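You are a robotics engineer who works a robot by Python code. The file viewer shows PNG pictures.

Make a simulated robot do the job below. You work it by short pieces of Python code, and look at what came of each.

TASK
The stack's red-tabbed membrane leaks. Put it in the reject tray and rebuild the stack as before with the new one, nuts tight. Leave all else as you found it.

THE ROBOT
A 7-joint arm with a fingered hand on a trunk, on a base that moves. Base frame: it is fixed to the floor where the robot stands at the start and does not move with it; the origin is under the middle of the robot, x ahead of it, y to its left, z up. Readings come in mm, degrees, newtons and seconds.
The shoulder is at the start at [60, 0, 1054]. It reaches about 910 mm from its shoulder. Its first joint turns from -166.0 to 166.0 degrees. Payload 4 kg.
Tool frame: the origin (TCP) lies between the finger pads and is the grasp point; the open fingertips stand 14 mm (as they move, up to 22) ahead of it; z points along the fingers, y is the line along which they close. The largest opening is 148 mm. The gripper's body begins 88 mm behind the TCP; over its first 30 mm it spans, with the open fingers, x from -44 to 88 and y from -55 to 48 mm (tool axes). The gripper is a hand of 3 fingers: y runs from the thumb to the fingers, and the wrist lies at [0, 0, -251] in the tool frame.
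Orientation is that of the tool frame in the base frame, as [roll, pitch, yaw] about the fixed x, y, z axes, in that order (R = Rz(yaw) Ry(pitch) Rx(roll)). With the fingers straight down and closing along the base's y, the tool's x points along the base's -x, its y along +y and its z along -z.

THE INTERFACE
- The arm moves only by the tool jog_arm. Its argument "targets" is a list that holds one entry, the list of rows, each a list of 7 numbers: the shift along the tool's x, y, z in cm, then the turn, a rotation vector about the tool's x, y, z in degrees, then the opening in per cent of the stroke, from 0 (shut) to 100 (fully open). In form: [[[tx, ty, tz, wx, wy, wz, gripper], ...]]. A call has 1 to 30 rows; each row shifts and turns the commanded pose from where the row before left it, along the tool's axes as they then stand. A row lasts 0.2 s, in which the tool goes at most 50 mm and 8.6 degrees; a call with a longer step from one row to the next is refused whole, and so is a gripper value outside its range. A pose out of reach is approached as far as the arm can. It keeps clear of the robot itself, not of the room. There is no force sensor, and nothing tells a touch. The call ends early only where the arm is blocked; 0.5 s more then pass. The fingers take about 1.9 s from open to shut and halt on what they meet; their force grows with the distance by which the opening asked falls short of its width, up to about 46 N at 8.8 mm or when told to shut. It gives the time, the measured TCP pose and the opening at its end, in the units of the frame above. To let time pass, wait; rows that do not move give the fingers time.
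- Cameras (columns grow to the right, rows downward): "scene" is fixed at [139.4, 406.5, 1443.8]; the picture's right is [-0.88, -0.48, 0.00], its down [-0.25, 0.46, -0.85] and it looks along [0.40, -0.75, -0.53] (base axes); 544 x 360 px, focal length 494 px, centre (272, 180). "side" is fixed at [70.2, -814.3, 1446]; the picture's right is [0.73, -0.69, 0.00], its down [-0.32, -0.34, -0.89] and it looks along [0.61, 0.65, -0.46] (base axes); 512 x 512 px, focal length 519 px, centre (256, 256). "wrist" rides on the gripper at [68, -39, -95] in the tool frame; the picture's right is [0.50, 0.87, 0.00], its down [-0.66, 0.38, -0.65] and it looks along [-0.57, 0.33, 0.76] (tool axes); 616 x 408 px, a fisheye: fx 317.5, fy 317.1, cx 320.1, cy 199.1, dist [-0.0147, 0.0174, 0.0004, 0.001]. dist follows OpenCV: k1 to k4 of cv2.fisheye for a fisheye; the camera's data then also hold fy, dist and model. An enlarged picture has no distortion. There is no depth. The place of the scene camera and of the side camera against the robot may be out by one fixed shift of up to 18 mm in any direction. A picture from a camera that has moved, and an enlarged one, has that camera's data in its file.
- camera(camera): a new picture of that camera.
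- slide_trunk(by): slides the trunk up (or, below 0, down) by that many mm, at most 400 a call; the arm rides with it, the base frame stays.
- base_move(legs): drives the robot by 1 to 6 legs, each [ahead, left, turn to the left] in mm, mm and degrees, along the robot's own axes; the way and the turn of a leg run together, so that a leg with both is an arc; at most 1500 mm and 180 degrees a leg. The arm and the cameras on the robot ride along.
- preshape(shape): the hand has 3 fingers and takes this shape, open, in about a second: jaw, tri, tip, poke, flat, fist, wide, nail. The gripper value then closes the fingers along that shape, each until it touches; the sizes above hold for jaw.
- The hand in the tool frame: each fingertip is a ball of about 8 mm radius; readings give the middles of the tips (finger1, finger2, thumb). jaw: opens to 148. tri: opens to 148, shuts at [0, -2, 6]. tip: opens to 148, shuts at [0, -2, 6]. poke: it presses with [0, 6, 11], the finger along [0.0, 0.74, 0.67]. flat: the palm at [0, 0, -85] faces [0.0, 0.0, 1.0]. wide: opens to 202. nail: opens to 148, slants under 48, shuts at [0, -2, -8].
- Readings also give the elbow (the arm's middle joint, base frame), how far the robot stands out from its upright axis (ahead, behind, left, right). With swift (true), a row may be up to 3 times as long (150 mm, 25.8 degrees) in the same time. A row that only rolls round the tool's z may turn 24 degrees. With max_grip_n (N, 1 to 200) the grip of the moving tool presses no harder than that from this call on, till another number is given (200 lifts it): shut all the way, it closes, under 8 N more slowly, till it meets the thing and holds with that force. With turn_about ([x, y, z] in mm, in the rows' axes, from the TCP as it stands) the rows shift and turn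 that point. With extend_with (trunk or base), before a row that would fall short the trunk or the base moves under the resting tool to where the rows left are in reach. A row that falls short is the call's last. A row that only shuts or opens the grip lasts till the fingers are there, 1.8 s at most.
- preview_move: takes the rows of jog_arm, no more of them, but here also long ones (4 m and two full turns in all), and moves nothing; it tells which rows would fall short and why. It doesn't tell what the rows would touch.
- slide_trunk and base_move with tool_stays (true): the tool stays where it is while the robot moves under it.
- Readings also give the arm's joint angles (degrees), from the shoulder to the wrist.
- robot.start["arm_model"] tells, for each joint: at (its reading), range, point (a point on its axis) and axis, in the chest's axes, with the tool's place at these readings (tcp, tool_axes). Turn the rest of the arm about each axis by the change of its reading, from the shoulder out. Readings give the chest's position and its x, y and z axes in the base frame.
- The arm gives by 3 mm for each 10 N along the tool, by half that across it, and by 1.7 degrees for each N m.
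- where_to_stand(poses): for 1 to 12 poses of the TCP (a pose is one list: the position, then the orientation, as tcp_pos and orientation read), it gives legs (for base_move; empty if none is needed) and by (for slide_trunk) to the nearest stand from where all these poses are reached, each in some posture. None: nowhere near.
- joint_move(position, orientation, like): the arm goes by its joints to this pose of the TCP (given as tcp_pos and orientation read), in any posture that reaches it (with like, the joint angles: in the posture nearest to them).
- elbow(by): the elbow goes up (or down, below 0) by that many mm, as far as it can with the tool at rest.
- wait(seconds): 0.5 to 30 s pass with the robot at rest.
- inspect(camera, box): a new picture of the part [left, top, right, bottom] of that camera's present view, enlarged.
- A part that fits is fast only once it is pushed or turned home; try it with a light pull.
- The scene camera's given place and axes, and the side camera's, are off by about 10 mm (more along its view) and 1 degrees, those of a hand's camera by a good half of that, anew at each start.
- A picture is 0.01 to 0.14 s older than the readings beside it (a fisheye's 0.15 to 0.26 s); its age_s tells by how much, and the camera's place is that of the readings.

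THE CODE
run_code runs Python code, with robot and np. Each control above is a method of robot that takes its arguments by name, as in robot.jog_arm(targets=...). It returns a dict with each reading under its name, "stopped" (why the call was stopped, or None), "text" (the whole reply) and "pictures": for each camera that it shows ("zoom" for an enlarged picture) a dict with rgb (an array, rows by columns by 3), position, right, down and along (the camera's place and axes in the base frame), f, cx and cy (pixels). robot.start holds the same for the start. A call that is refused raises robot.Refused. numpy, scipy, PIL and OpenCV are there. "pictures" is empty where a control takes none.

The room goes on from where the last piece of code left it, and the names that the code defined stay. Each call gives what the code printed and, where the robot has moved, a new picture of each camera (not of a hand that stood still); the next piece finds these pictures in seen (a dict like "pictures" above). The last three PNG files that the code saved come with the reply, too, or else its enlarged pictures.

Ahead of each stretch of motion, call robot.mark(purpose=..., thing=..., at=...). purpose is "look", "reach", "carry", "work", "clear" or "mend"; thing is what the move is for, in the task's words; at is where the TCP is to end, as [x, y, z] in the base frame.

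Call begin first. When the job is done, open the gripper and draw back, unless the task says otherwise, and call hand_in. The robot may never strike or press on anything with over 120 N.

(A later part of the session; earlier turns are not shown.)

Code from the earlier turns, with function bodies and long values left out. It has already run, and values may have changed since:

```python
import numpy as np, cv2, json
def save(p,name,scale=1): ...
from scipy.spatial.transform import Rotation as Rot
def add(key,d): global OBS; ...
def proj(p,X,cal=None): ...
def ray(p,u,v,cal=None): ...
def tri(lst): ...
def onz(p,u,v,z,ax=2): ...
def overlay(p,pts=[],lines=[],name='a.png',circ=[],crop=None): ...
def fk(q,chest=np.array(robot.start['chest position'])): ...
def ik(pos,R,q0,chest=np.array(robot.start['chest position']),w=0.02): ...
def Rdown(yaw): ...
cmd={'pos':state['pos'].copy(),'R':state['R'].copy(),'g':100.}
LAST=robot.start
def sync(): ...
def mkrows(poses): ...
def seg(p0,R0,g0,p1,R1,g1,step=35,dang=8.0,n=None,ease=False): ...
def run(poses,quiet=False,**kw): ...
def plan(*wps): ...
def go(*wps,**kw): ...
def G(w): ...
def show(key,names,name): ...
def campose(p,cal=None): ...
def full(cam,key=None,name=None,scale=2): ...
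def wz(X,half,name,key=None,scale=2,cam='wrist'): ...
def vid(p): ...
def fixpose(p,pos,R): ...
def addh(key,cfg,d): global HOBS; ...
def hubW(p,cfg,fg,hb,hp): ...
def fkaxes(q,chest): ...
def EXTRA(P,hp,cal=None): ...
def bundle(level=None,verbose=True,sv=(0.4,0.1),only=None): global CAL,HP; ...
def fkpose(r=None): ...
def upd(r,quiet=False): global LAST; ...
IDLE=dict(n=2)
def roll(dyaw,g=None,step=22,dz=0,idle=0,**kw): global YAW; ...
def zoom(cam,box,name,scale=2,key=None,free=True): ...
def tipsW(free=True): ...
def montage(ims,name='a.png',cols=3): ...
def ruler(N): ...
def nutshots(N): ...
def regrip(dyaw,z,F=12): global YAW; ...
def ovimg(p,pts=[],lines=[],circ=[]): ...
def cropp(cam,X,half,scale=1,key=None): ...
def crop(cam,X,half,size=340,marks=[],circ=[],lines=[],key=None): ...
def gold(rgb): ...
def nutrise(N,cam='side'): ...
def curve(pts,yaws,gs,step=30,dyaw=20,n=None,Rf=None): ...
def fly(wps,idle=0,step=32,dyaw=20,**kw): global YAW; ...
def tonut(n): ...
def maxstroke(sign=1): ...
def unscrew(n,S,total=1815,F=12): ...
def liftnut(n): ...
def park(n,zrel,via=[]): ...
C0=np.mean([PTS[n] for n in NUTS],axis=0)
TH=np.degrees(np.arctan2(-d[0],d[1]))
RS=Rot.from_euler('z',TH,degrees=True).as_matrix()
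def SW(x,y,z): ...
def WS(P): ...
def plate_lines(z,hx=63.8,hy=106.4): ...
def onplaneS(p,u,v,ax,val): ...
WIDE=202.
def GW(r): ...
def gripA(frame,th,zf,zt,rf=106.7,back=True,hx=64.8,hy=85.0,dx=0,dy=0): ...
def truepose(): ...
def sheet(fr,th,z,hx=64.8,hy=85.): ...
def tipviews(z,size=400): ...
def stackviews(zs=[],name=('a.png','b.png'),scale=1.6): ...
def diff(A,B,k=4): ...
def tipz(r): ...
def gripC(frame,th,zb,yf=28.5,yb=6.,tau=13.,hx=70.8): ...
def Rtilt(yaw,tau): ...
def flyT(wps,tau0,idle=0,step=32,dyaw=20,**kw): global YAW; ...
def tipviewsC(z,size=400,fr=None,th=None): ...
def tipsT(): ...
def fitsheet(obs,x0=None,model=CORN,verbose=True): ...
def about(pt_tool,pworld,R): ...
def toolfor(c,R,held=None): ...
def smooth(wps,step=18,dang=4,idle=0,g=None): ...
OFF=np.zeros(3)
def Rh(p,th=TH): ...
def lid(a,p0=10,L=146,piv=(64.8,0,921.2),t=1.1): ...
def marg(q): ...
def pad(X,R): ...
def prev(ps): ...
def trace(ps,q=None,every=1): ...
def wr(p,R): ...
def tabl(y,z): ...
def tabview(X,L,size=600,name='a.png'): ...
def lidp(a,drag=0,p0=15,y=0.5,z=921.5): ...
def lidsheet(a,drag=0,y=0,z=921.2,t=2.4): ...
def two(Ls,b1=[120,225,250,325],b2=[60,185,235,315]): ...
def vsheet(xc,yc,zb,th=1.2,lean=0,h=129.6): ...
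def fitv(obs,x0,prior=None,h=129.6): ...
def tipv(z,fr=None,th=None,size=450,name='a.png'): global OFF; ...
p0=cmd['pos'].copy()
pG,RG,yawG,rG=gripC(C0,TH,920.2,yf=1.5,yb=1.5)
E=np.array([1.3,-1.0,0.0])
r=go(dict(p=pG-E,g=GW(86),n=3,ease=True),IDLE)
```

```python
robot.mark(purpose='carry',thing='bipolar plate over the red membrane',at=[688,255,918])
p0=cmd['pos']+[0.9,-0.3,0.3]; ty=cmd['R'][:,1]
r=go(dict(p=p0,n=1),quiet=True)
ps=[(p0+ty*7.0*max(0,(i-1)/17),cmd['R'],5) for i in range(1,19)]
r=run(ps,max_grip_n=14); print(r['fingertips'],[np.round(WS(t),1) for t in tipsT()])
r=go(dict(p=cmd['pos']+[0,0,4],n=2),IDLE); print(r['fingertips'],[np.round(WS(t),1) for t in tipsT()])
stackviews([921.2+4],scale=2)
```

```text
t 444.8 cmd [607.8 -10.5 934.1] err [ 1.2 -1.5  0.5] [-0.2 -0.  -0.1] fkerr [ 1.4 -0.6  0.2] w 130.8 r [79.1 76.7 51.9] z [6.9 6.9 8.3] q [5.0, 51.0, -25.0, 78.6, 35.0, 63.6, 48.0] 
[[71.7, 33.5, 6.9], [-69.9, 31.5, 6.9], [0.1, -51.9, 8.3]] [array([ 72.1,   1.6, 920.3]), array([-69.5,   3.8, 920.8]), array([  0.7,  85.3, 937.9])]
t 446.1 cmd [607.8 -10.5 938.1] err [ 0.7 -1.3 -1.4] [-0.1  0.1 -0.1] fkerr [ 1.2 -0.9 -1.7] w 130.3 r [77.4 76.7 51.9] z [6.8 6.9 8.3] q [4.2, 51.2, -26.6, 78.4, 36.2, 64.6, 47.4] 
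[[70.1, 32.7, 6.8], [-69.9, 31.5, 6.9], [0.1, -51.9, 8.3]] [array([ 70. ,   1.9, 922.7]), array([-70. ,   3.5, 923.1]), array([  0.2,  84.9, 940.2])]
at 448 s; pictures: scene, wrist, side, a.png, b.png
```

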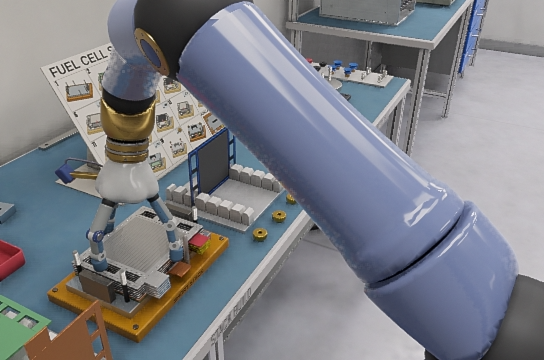

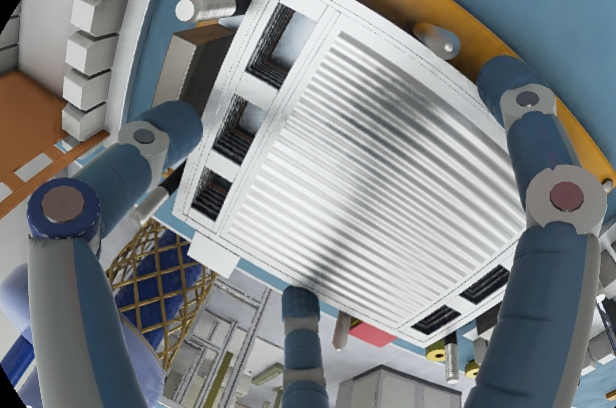

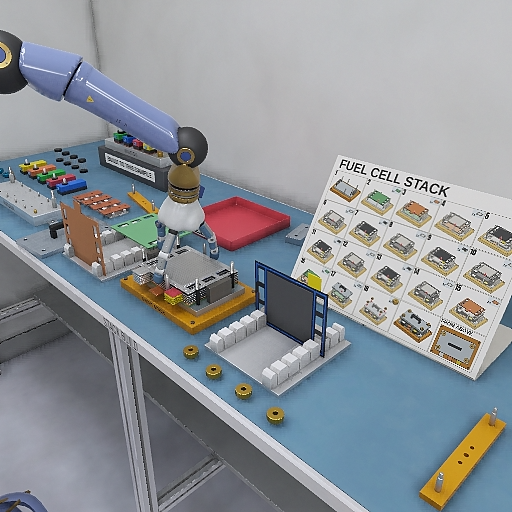

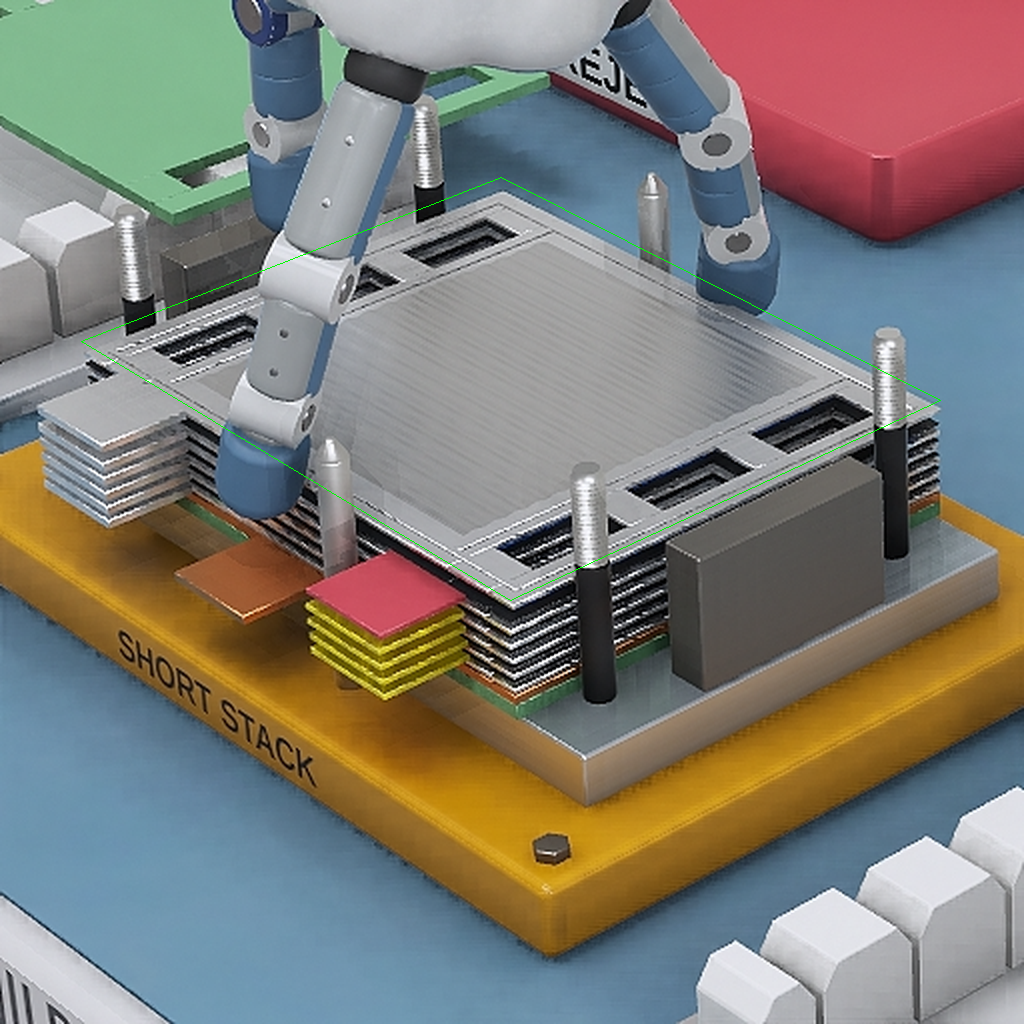

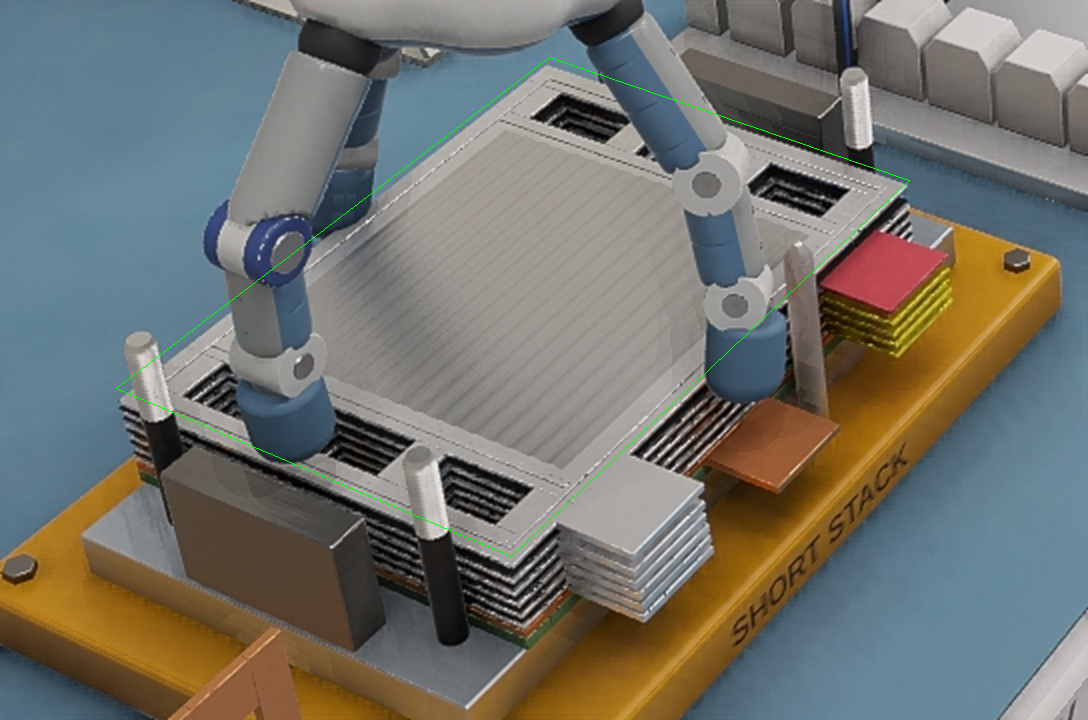

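```python
r=go(dict(p=cmd['pos']+[0,-1.3,0.3],n=1),dict(p=cmd['pos']+[0,-1.3,8],n=3),IDLE); print(r['fingertips'],[np.round(WS(t),1) for t in tipsT()])
stackviews([921.2+10],scale=2)
```

```text
t 451.2 cmd [607.8 -11.8 946.1] err [-0.4 -2.2 -0.3] [-0.2  0.2 -0.1] fkerr [-1.9 -1.6  0.5] w 125.9 r [71.3 73.  48.3] z [9.8 5.9 7. ] q [4.1, 50.3, -27.0, 78.4, 35.7, 65.5, 47.9] 
[[64.2, 31.1, 9.8], [-66.6, 30.0, 5.9], [-0.2, -48.3, 7.0]] [array([ 62.6,   2.5, 929.2]), array([-68.2,   3. , 933.7]), array([ -1.6,  79.5, 949.7])]
at 453 s; pictures: scene, wrist, side, a.png, b.png
```

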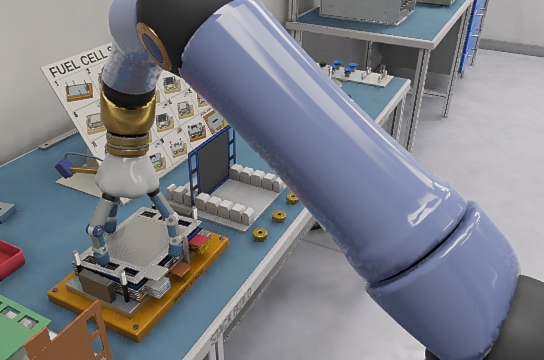

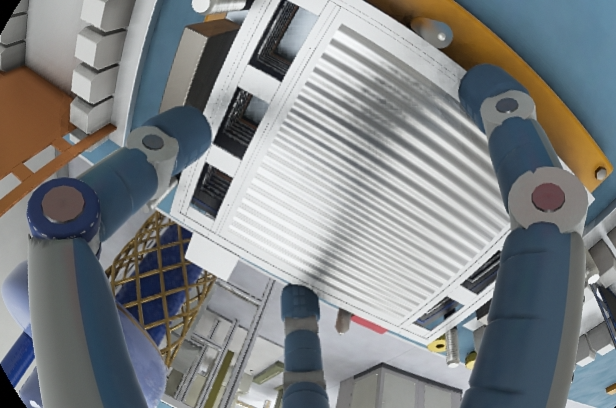

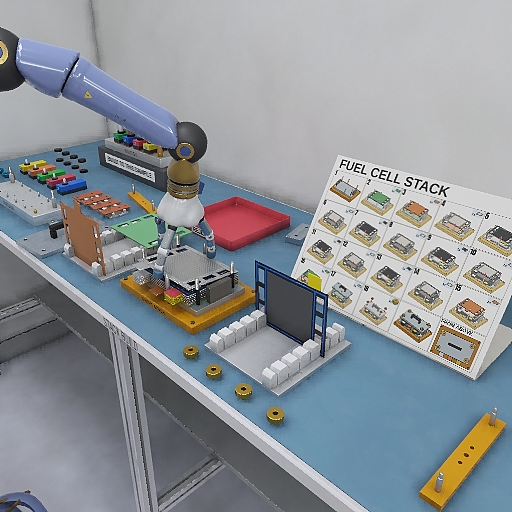

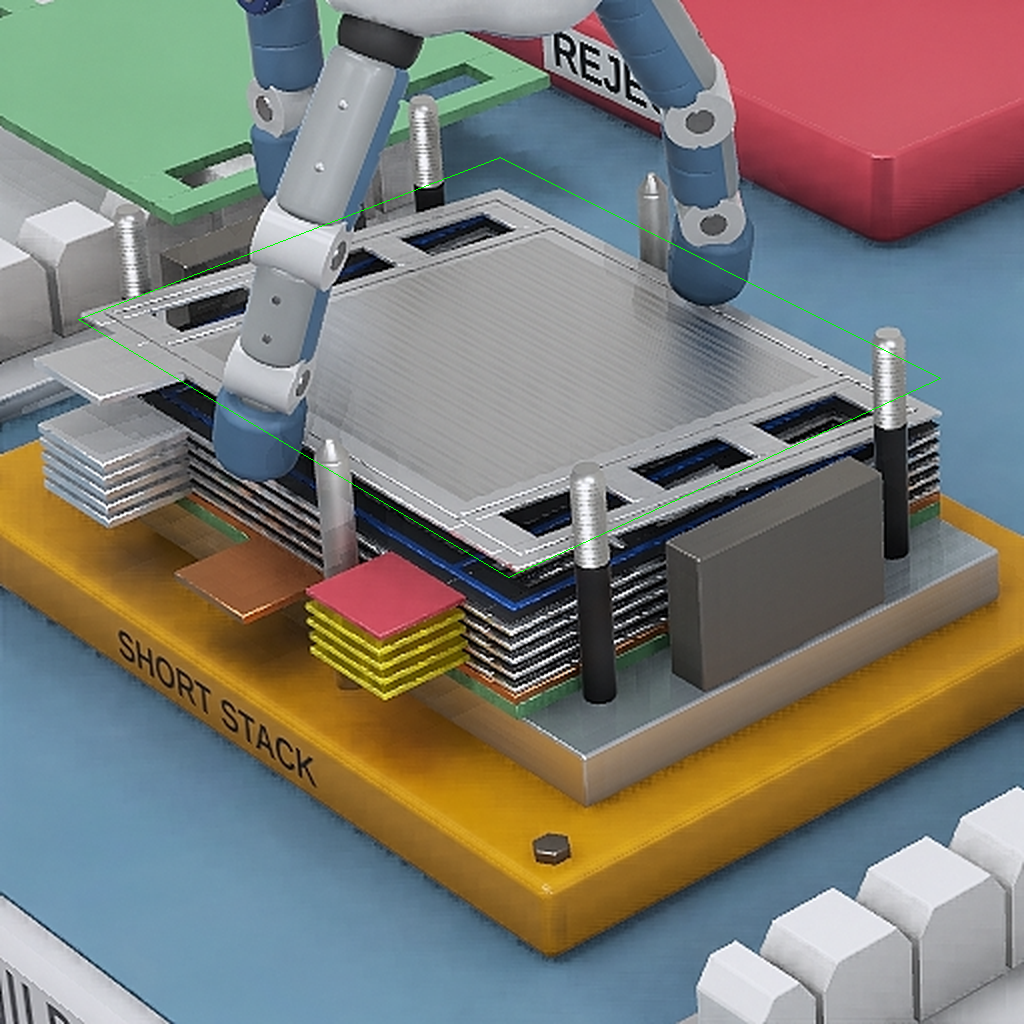

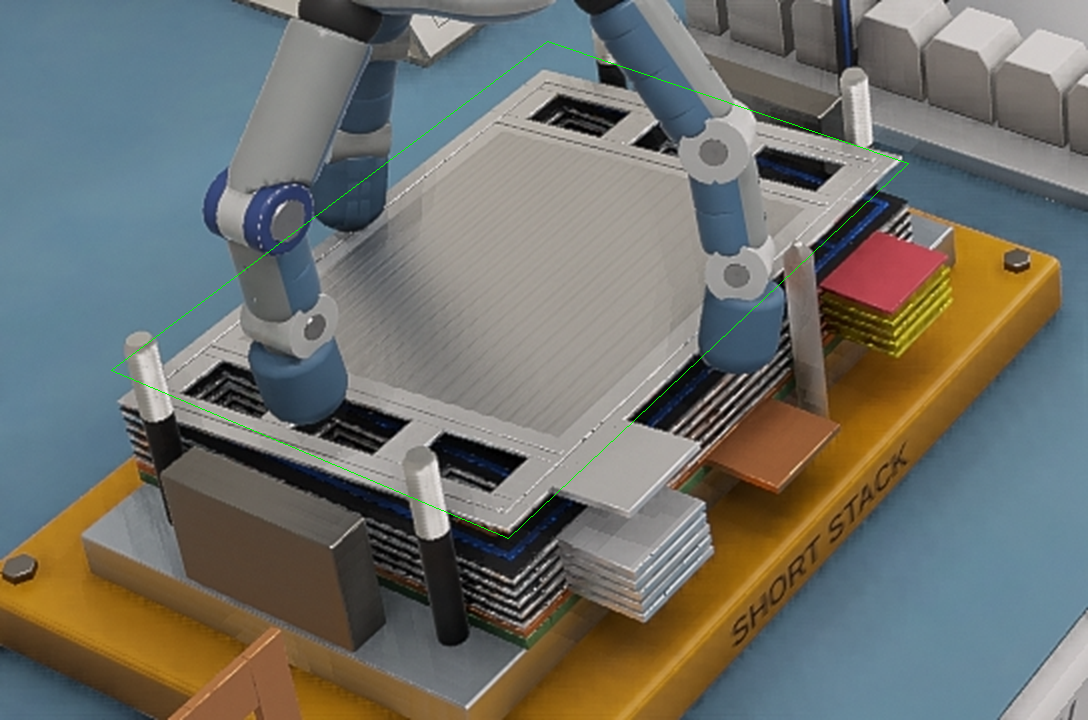

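```python
RZ180=np.diag([-1.,-1,1])
def RT(p): return Rh(p)@RZ180
def flip(a,rel,u,w,yc,r,zb=918.7,xp=64.8):
    """thumb ball at (u,w) from the sheet's front bottom edge; sheet raised by a; hand pitch a+rel"""
    ar=np.radians(a); s=129.6-u
    X=SW(xp-s*np.cos(ar)+w*np.sin(ar),yc,zb+s*np.sin(ar)+w*np.cos(ar)); R=RT(a+rel)
    return X-R@np.array([0,-r,6.]),R
q=np.array(LAST['joint angles']); ch=np.array(LAST['chest position']); print(ch)
pre=[(cmd['pos']+[0,0,70],cmd['R'],0),(SW(-70,10,990),Rdown(45),0),(SW(-75,10,960),RT(80),0)]
for seq in ([(0,64),(3,62),(8,45),(14,28),(20,15),(30,5),(40,-5),(50,-10),(60,0),(90,0)],[(0,64),(3,62),(10,50),(20,32),(30,15),(40,2),(50,-10),(60,0),(90,0)]):
    ps=pre+[(*flip(a,rel,-5,0,12,20),0) for a,rel in seq]
    print(robot.preview_move(targets=[mkrows(ps)])['text'][:300]); trace(ps)
```

```text
[  27.   125.6 1148.6]
every row is in reach
fingertips at the last pose, as now bent (base frame): [[725.0, 32.0, 1050.0], [726.0, -99.0, 1053.0], [647.0, -33.0, 1052.0]]
0 [ 608.  -12. 1016.] [  3.  45. -29.  75.  33.  73.  51.] 0.0
1 [539. -35. 990.] [  2.  33. -24.  98.  16.  52.  13.] 0.0
2 [534. -36. 960.] [ 17.  29.  -6. 110.  13.  33. -33.] 0.0
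3 [554. -33. 933.] [ 40.  31.  19. 120.  16.   6. -42.] 0.0
4 [554. -33. 940.] [ 38.  30.  17. 119.  15.   9. -41.] 0.0
5 [552. -33. 954.] [ 61.  33.  39. 128.   6.  -7. -40.] 0.0
6 [552. -33. 970.] [ 74.  39.  50. 135.  -4. -21. -38.] 0.0
7 [553. -33. 985.] [ 80.  42.  54. 137. -10. -28. -37.] 0.0
8 [ 563.  -33. 1006.] [ 80.  39.  57. 136.  -9. -25. -36.] 0.0
9 [ 577.  -33. 1025.] [ 80.  37.  58. 133.  -7. -21. -34.] 0.0
10 [ 595.  -33. 1041.] [ 74.  31.  56. 127.  -2. -11. -32.] 0.0
11 [ 620.  -32. 1050.] [ 50.  27.  36. 106. -12.  23. -12.] 0.0
12 [ 693.  -31. 1059.] [ 23.  58.  25.  39. -21.  86.  -8.] 0.1
every row is in reach
fingertips at the last pose, as now bent (base frame): [[725.0, 32.0, 1050.0], [726.0, -99.0, 1053.0], [647.0, -33.0, 1052.0]]
0 [ 608.  -12. 1016.] [  3.  45. -29.  75.  33.  73.  51.] 0.0
1 [539. -35. 990.] [  2.  33. -24.  98.  16.  52.  13.] 0.0
2 [534. -36. 960.] [ 17.  29.  -6. 110.  13.  33. -33.] 0.0
3 [554. -33. 933.] [ 40.  31.  19. 120.  16.   6. -42.] 0.0
4 [554. -33. 940.] [ 38.  30.  17. 119.  15.   9. -41.] 0.0
5 [555. -33. 957.] [ 48.  29.  27. 123.  16.   4. -44.] 0.0
6 [559. -33. 982.] [ 64.  30.  43. 128.  11.  -4. -44.] 0.0
7 [ 567.  -33. 1004.] [ 74.  33.  53. 130.   7. -10. -43.] 0.0
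8 [ 579.  -33. 1024.] [ 76.  33.  57. 129.   6. -11. -42.] 0.0
9 [ 595.  -33. 1041.] [ 76.  32.  58. 127.   6. -11. -42.] 0.0
10 [ 620.  -32. 1050.] [ 48.  26.  33. 106.  -8.  23. -15.] 0.0
11 [ 693.  -31. 1059.] [ 22.  58.  22.  39. -18.  86.  -9.] 0.1
at 456 s; pictures: scene, wrist, side
```

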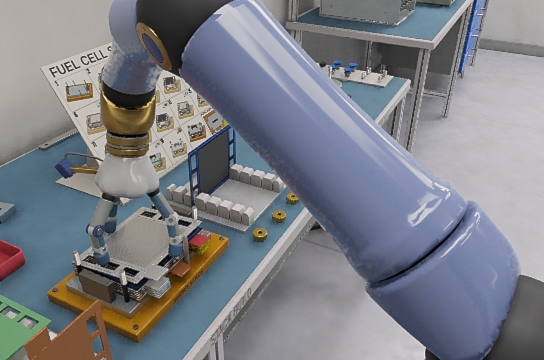

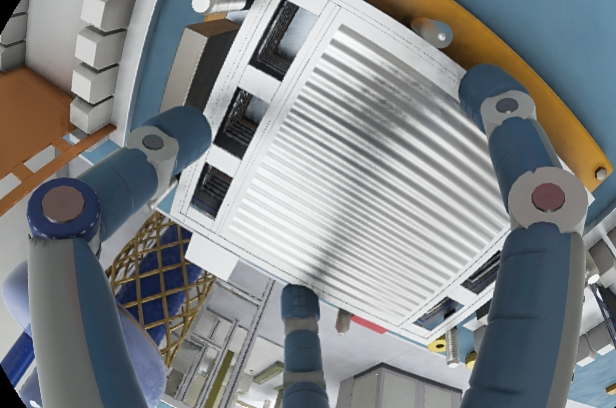

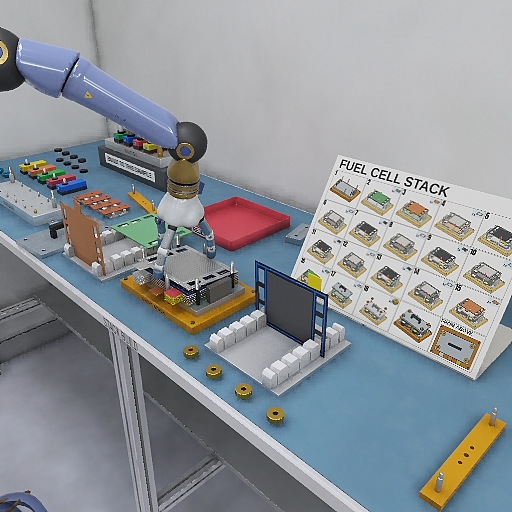

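```python
robot.mark(purpose='mend',thing='bipolar plate over the red membrane',at=list(cmd['pos']-[0,0,5]))
tb=np.array([64.2,31.1,9.8]); Pb=cmd['pos']+cmd['R']@tb; ps=[]
for f in (0.3,0.7,1.0):
    R=Rot.from_rotvec(RS[:,1]*np.radians(-4.0*f)).as_matrix()@cmd['R']; ps.append((Pb-R@tb,R,cmd['g']))
ps+=[(ps[-1][0],ps[-1][1],GW(88))]+[(ps[-1][0],ps[-1][1],GW(88))]*3
r=run(ps); print(r['fingertips'])
RF=20
pS,RSt=flip(0,64,-14,3.5,12,RF)
robot.mark(purpose='reach',thing='bipolar plate over the red membrane (front edge)',at=list(pS))
p0=cmd['pos'].copy()
W=[(p0+[-3,0,45],Rtilt(3,11),GW(88)),(SW(-45,15,1000),Rtilt(45,3),GW(55)),(pS+[-14,0,38],RT(72),GW(RF)),(pS+[-3,0,8],RSt,GW(RF)),(pS,RSt,GW(RF))]
ps=smooth(W,step=20,dang=6,idle=3); print(len(ps),prev(ps))
```

```text
t 458.9 cmd [606.8 -11.8 941.6] err [ 2.1 -0.1 -0.1] [ 0.1  0.2 -0.2] fkerr [ 1.4 -0.1 -1.3] w 160.6 r [88.2 87.8 87.6] z [2.6 1.9 1.9] q [4.6, 48.1, -25.6, 83.3, 38.1, 59.8, 44.0] 
[[76.1, 44.5, 2.6], [-75.8, 44.3, 1.9], [0.9, -87.6, 1.9]]
30 every row is in reach
fingertips at the last pose, as now bent (base frame): [[586.0, 42.0, 952.0], [588.0, -110.0, 953.0], [468.0, -35.0, 895.0]]
at 459 s; pictures: scene, wrist, side
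```

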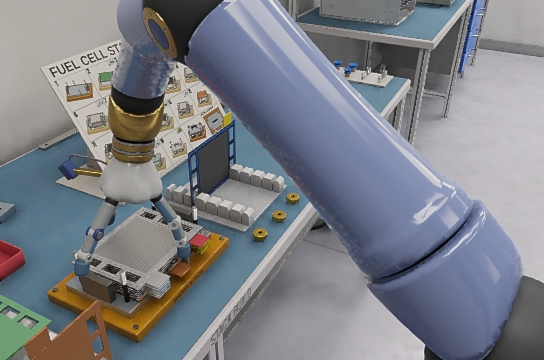

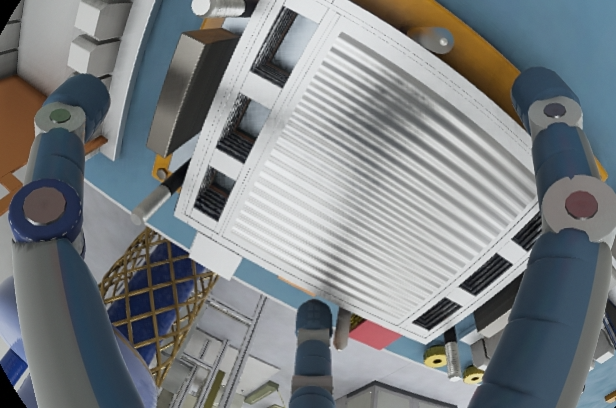

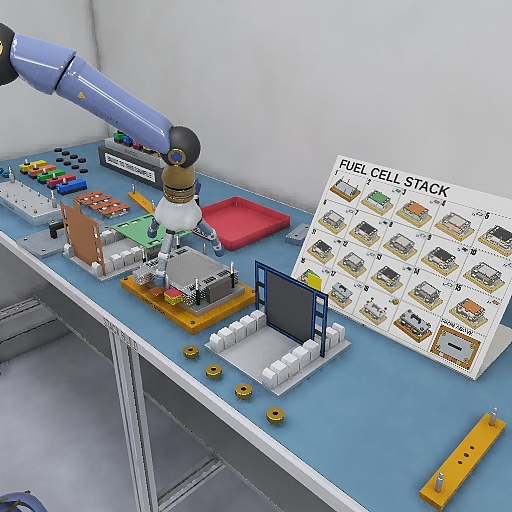

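```python
def tipsof(p,R,g):
    r_=(g/100*WIDE+16)/2; z=tipz(r_); return [p+R@np.array(v) for v in ([.866*r_,.5*r_,z],[-.866*r_,.5*r_,z],[0,-r_,z])]
POSTS=[(45,89.3,952.5),(45,-89.3,952.5),(-45,89.3,952.5),(-45,-89.3,952.5),(-69.3,-27.3,945),(68.6,27.6,945)]
def clear(ps):
    m=1e9
    for p,R,g in ps:
        for t in tipsof(p,R,g):
            t=WS(t)
            for x,y,z in POSTS: m=min(m,np.hypot(max(0,np.hypot(t[0]-x,t[1]-y)-4),max(0,t[2]-z))-8)
    return round(m,1)
print(clear(ps)); assert clear(ps)>6
r=run(ps); print(r['text'])
def flipview(z=921.2,a=0,size=600,name='a.png',t=2.5):
    global OFF
    OFF=truepose()-cmd['pos']; T=tipsT(); print('off',np.round(OFF,1),[np.round(WS(x),1) for x in T]); cc=[(x,8) for x in T]; L=[lidsheet(a,z=z-t,t=t)]; X=(T[2]*2+T[0]+T[1])/4
    montage([crop('side',X,22,size,circ=cc,lines=L),crop('scene',X,26,size,circ=cc,lines=L),crop('wrist',X,90,size,circ=cc,lines=L)],name)
flipview()
```

```text
6.6
t 465.0 cmd [545.1 -33.4 936.4] err [ 1.4 -1.1 -0.3] [ 0.1  0.  -0.3] fkerr [ 2.  -1.3 -0.7] w 23.8 r [19.7 19.8 20.4] z [5.9 5.7 5.9] q [37.4, 29.5, 14.7, 121.9, 35.7, 7.3, -61.3] 
clock: 465.0
tcp_pos: [546.5, -34.5, 936.1]
orientation: [154.0, -0.1, 90.6]
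gripper_width: 23.8
shape: wide
fingertips: [[16.7, 10.5, 5.9], [-17.2, 9.9, 5.7], [0.4, -20.4, 5.9]]
joint angles: [37.4, 29.5, 14.7, 121.9, 35.7, 7.3, -61.3]
elbow: [251.5, 15.6, 1425.9]
joints allow a turn about the tool's z of: [270.0, -210.0]
trunk travel left (down, up): [-583.0, 7.0]
robot x, y, heading: [23.2, 127.5, -0.2]
stands out: [546.0, 315.0, 314.0, 305.0]
chest position: [28.2, 125.0, 1146.8]
chest axes: [[1.0, -0.0013, -0.0001], [0.0013, 1.0, 0.0], [0.0001, 0.0, 1.0]]
off [ 1.5 -1.2 -0.2] [array([-49.8,  27.4, 935.5]), array([-50.6,  -6.5, 935.4]), array([-77.7,  11.3, 922. ])]
at 465 s; pictures: scene, wrist, side, a.png
```

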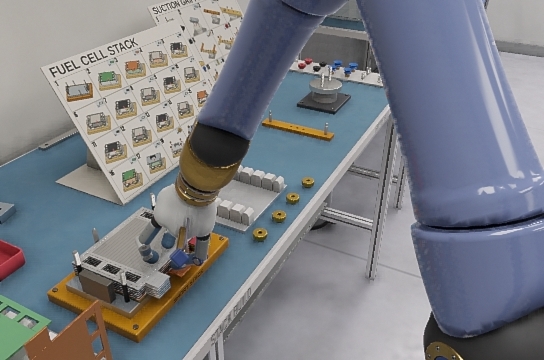

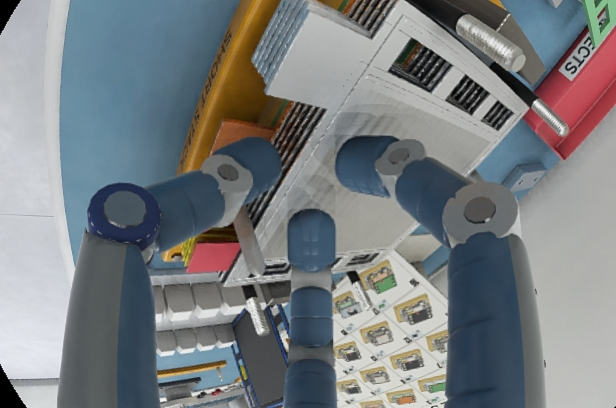

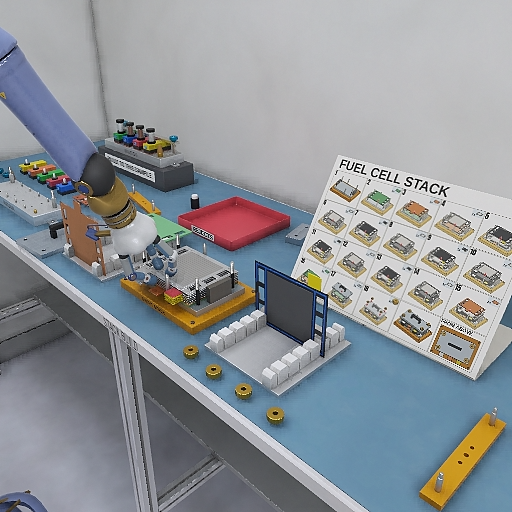

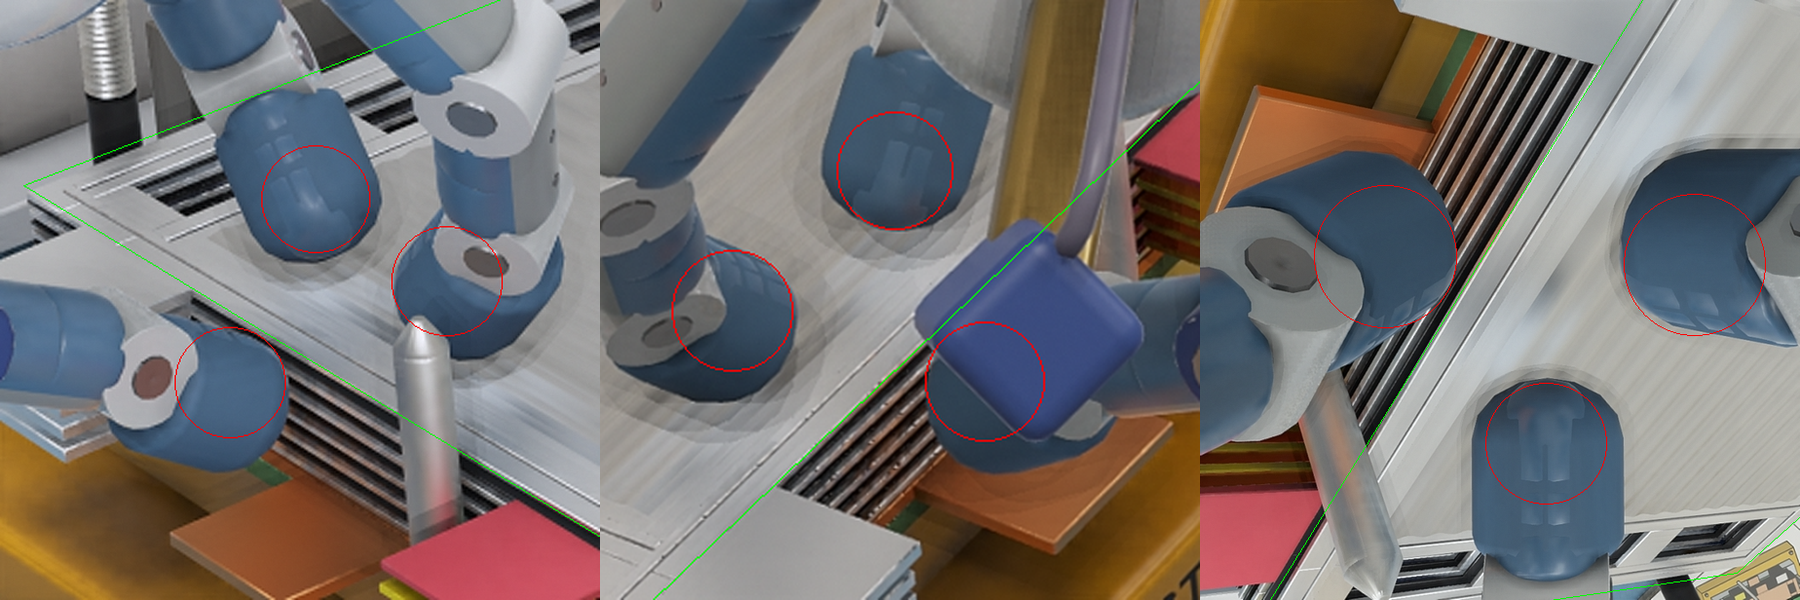

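```python
robot.mark(purpose='work',thing='bipolar plate over the red membrane (raise its front edge)',at=list(flip(25,10,5,-8,5,RF)[0]))
def fl(a,rel,u,w,yc=12.5,r=None,g=None,**k):
    r=RF if r is None else r
    return (*flip(a,rel,u,w,yc,r,**k),GW(r) if g is None else g)
ps=[fl(0,64,u,3.0) for u in (-11,-8,-6,-4.5,-4.5)]+[fl(a,64-a,-4.5,3.0) for a in (0.6,1.5,2.5,3.2,3.2,3.2)]
r=run(ps); print(r['fingertips']); flipview(a=3.2)
p=zoom('side',[128,250,218,320],None,key='t',scale=2); ovimg(p,lines=[lidsheet(3.2,z=918.7,t=2.5)]).save('b.png')
```

```text
t 467.3 cmd [554.9 -32.7 943.3] err [ 0.3 -0.3 -1.7] [ 0.1  0.2 -0.2] fkerr [-0.1 -1.5 -2.2] w 24.1 r [19.7 19.8 20.7] z [5.9 5.7 5.7] q [34.0, 29.2, 11.5, 120.1, 34.9, 9.5, -59.1] 
[[16.7, 10.5, 5.9], [-17.2, 9.9, 5.7], [0.3, -20.7, 5.7]]
off [-0.  -0.9 -1.3] [array([-41.5,  28.3, 941.3]), array([-42.3,  -5.6, 941.2]), array([-69.7,  12. , 927.9])]
at 467 s; pictures: scene, wrist, side, a.png, b.png
```

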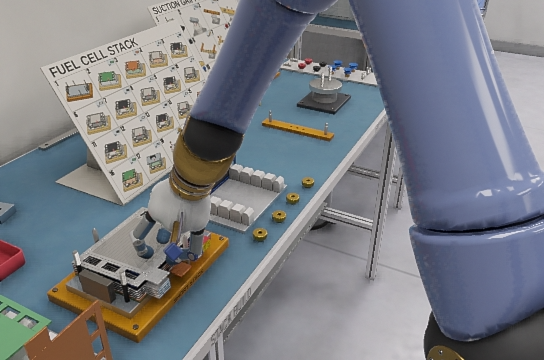

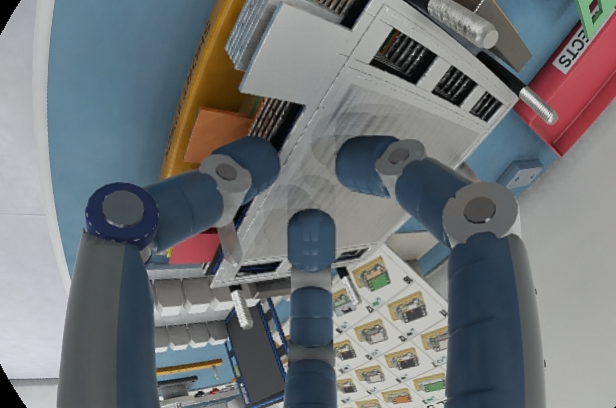

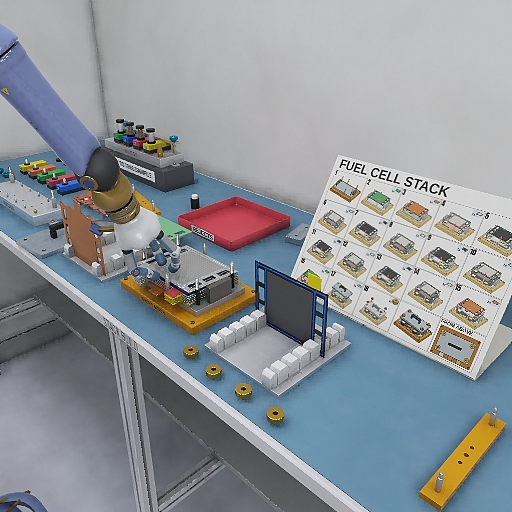

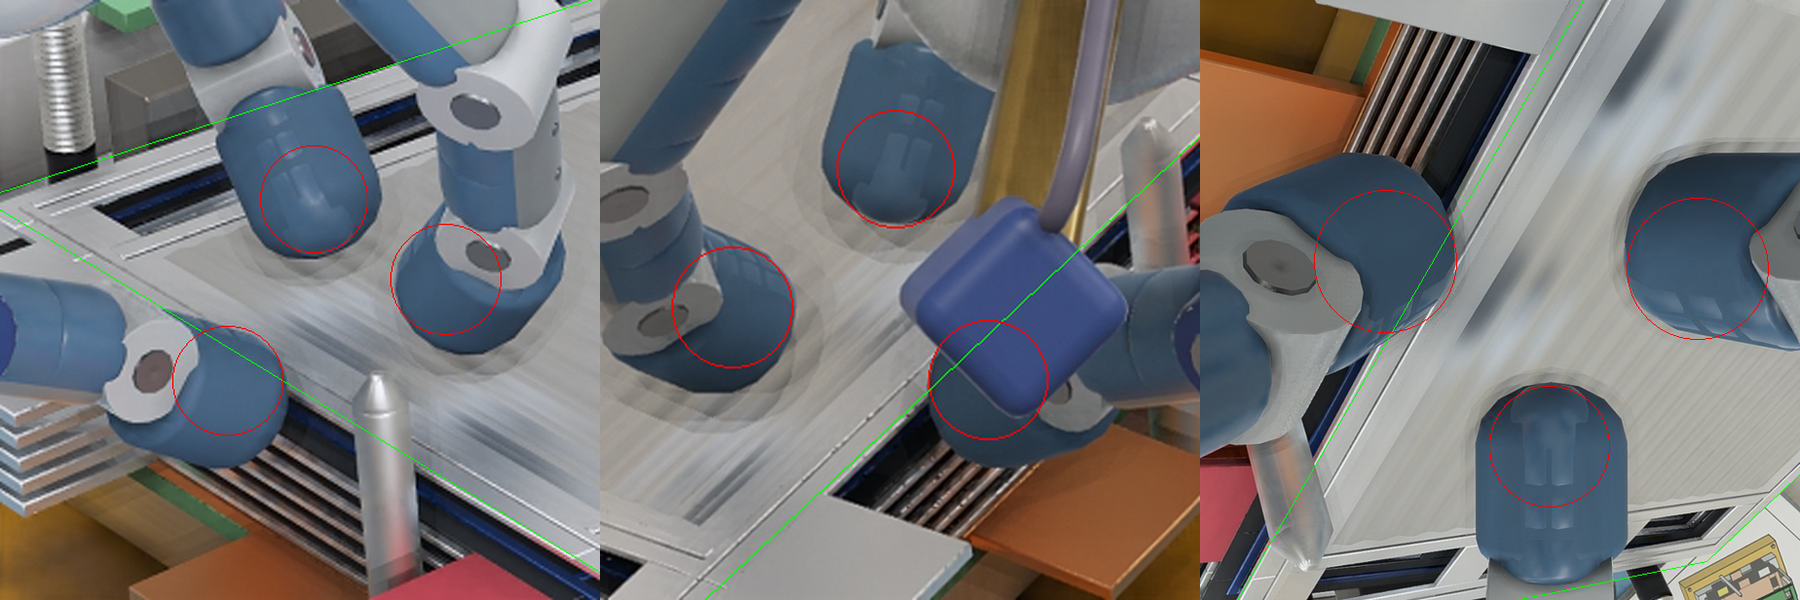

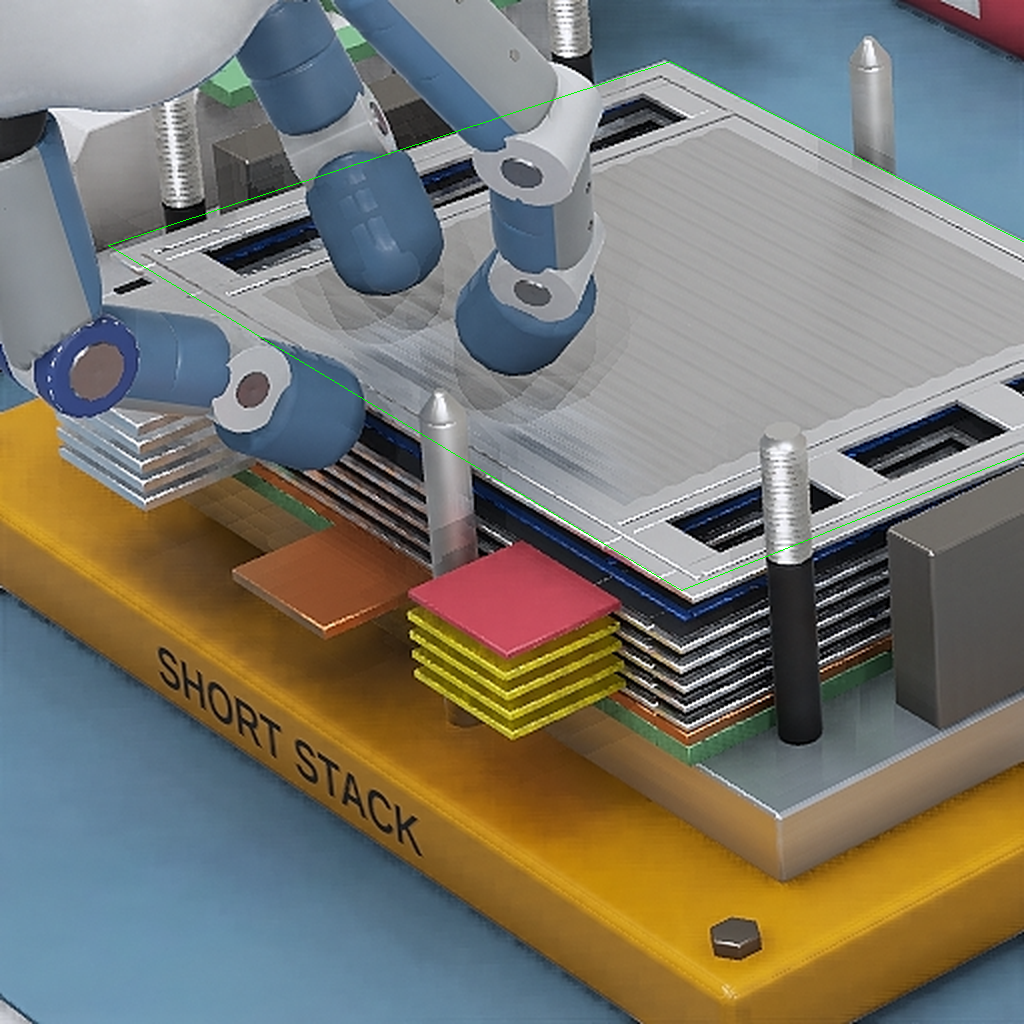

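```python
def rollpath(keys,n,**k):
    K=np.array(keys,float); t=np.linspace(0,1,len(K)); s=np.linspace(0,1,n+1)[1:]
    return [fl(*[np.interp(x,t,K[:,j]) for j in range(K.shape[1])],**k) for x in s]
ps=rollpath([(3.2,60.8,-4.5,3.0),(6,52,-3.7,2.4),(10,40,-3.7,1.2),(13.5,30,-3.7,0.2),(17,20,-3.6,-0.9)],16); ps+=[ps[-1]]*2
print(prev(ps))
r=run(ps); print(r['fingertips']); flipview(a=17)
p=zoom('side',[128,230,238,320],None,key='t',scale=2); ovimg(p,lines=[lidsheet(17,z=918.7,t=2.5)]).save('b.png')
```

```text
every row is in reach
fingertips at the last pose, as now bent (base frame): [[565.0, -16.0, 980.0], [565.0, -50.0, 980.0], [546.0, -34.0, 955.0]]
t 471.3 cmd [552.9 -32.7 976.4] err [ 3.4 -1.5 -1.8] [ 0.  -0.1 -0.3] fkerr [ 2.7 -1.2 -2.3] w 24.5 r [19.7 19.8 20.2] z [5.9 5.7 5.8] q [87.3, 54.0, 65.1, 136.5, 14.7, -27.9, -69.6] 
[[16.7, 10.5, 5.9], [-17.2, 9.9, 5.7], [0.6, -20.2, 5.8]]
off [ 3.2 -1.3 -1.8] [array([-41.3,  27.8, 979.5]), array([-42. ,  -6.1, 979.1]), array([-59.9,  11.8, 955. ])]
at 471 s; pictures: scene, wrist, side, a.png, b.png
```

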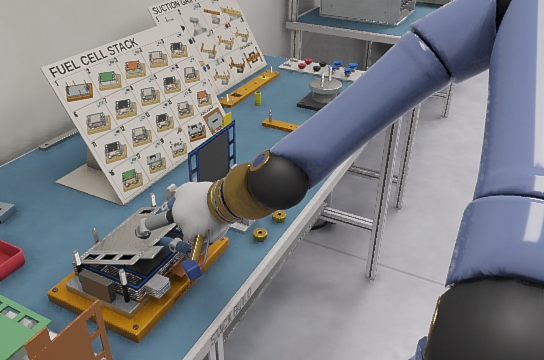

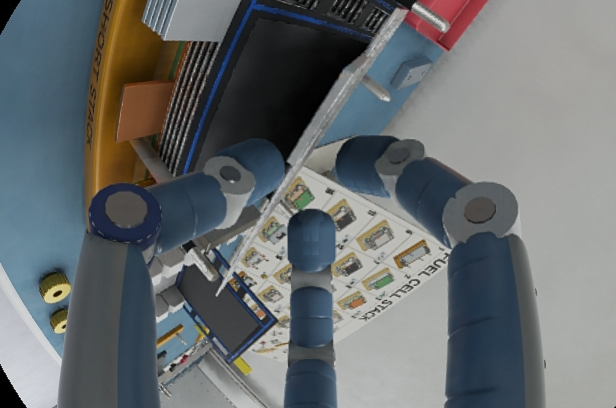

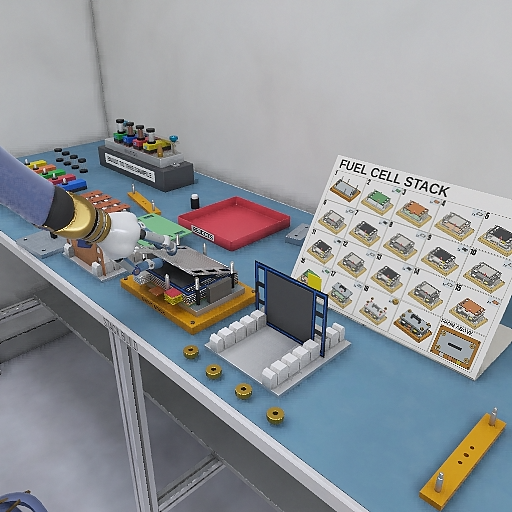

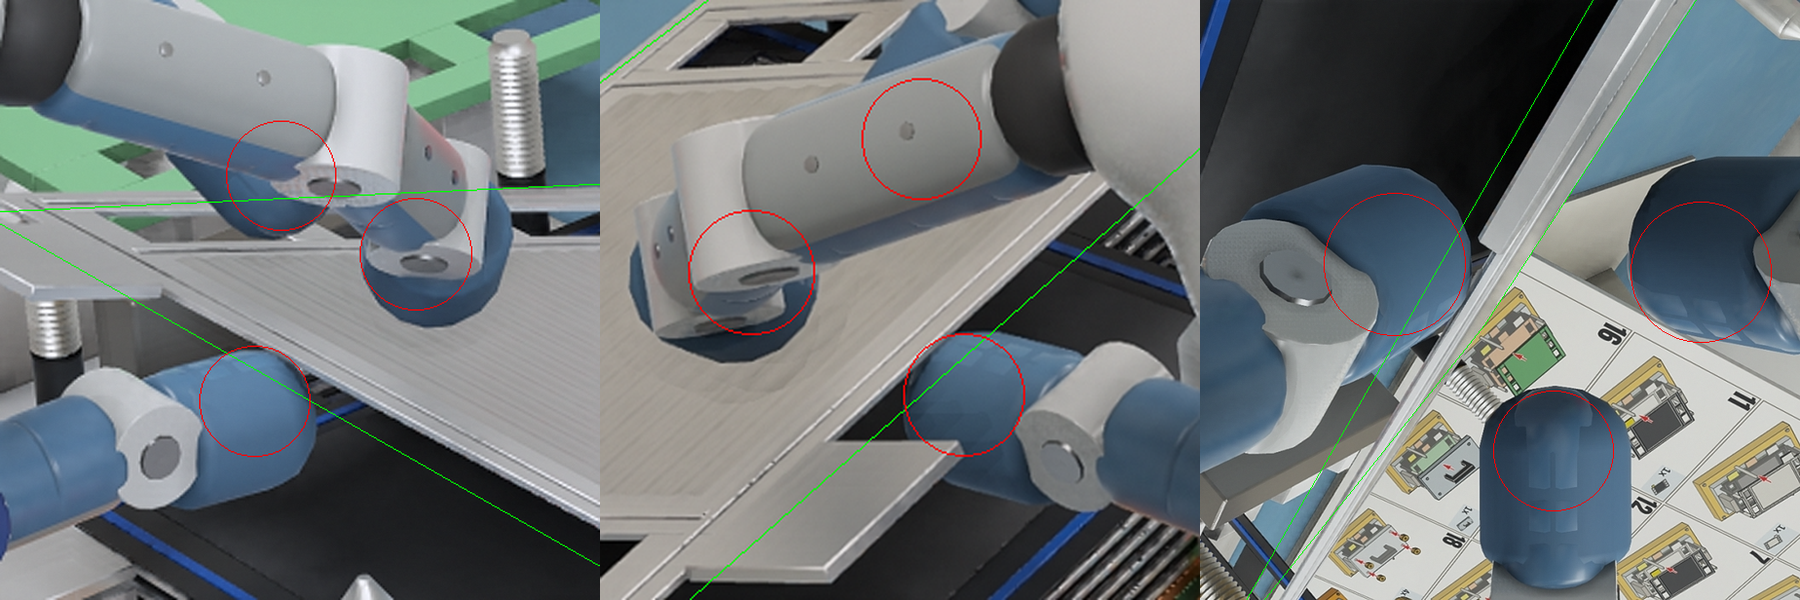

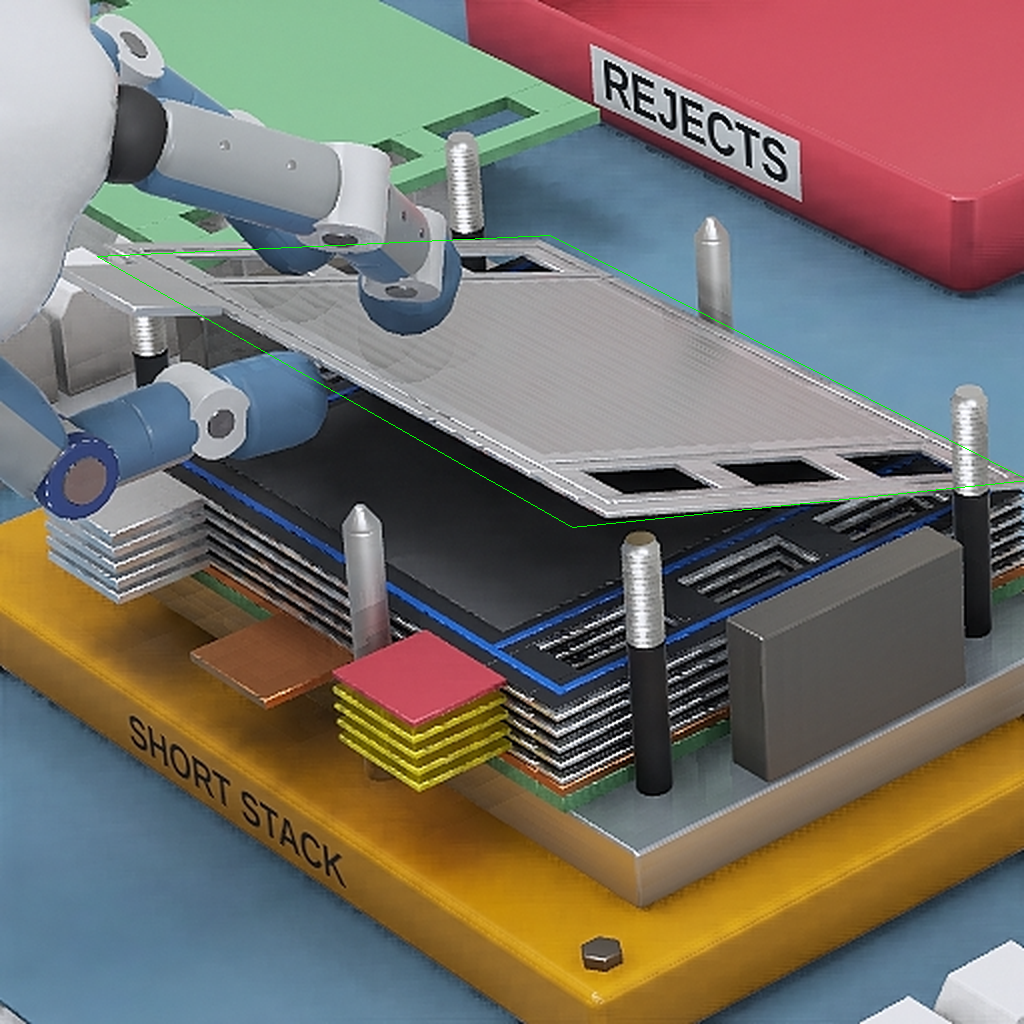

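```python
p=zoom('side',[135,232,250,310],None,key='t',scale=2.4); ovimg(p,lines=[lidsheet(17,z=918.7,t=2.5)]).save('a.png')
p=zoom('scene',[65,200,205,293],None,key='t2',scale=2.4); ovimg(p,lines=[lidsheet(17,z=918.7,t=2.5)]).save('b.png')
```

```text
at 471 s; pictures: a.png, b.png
```

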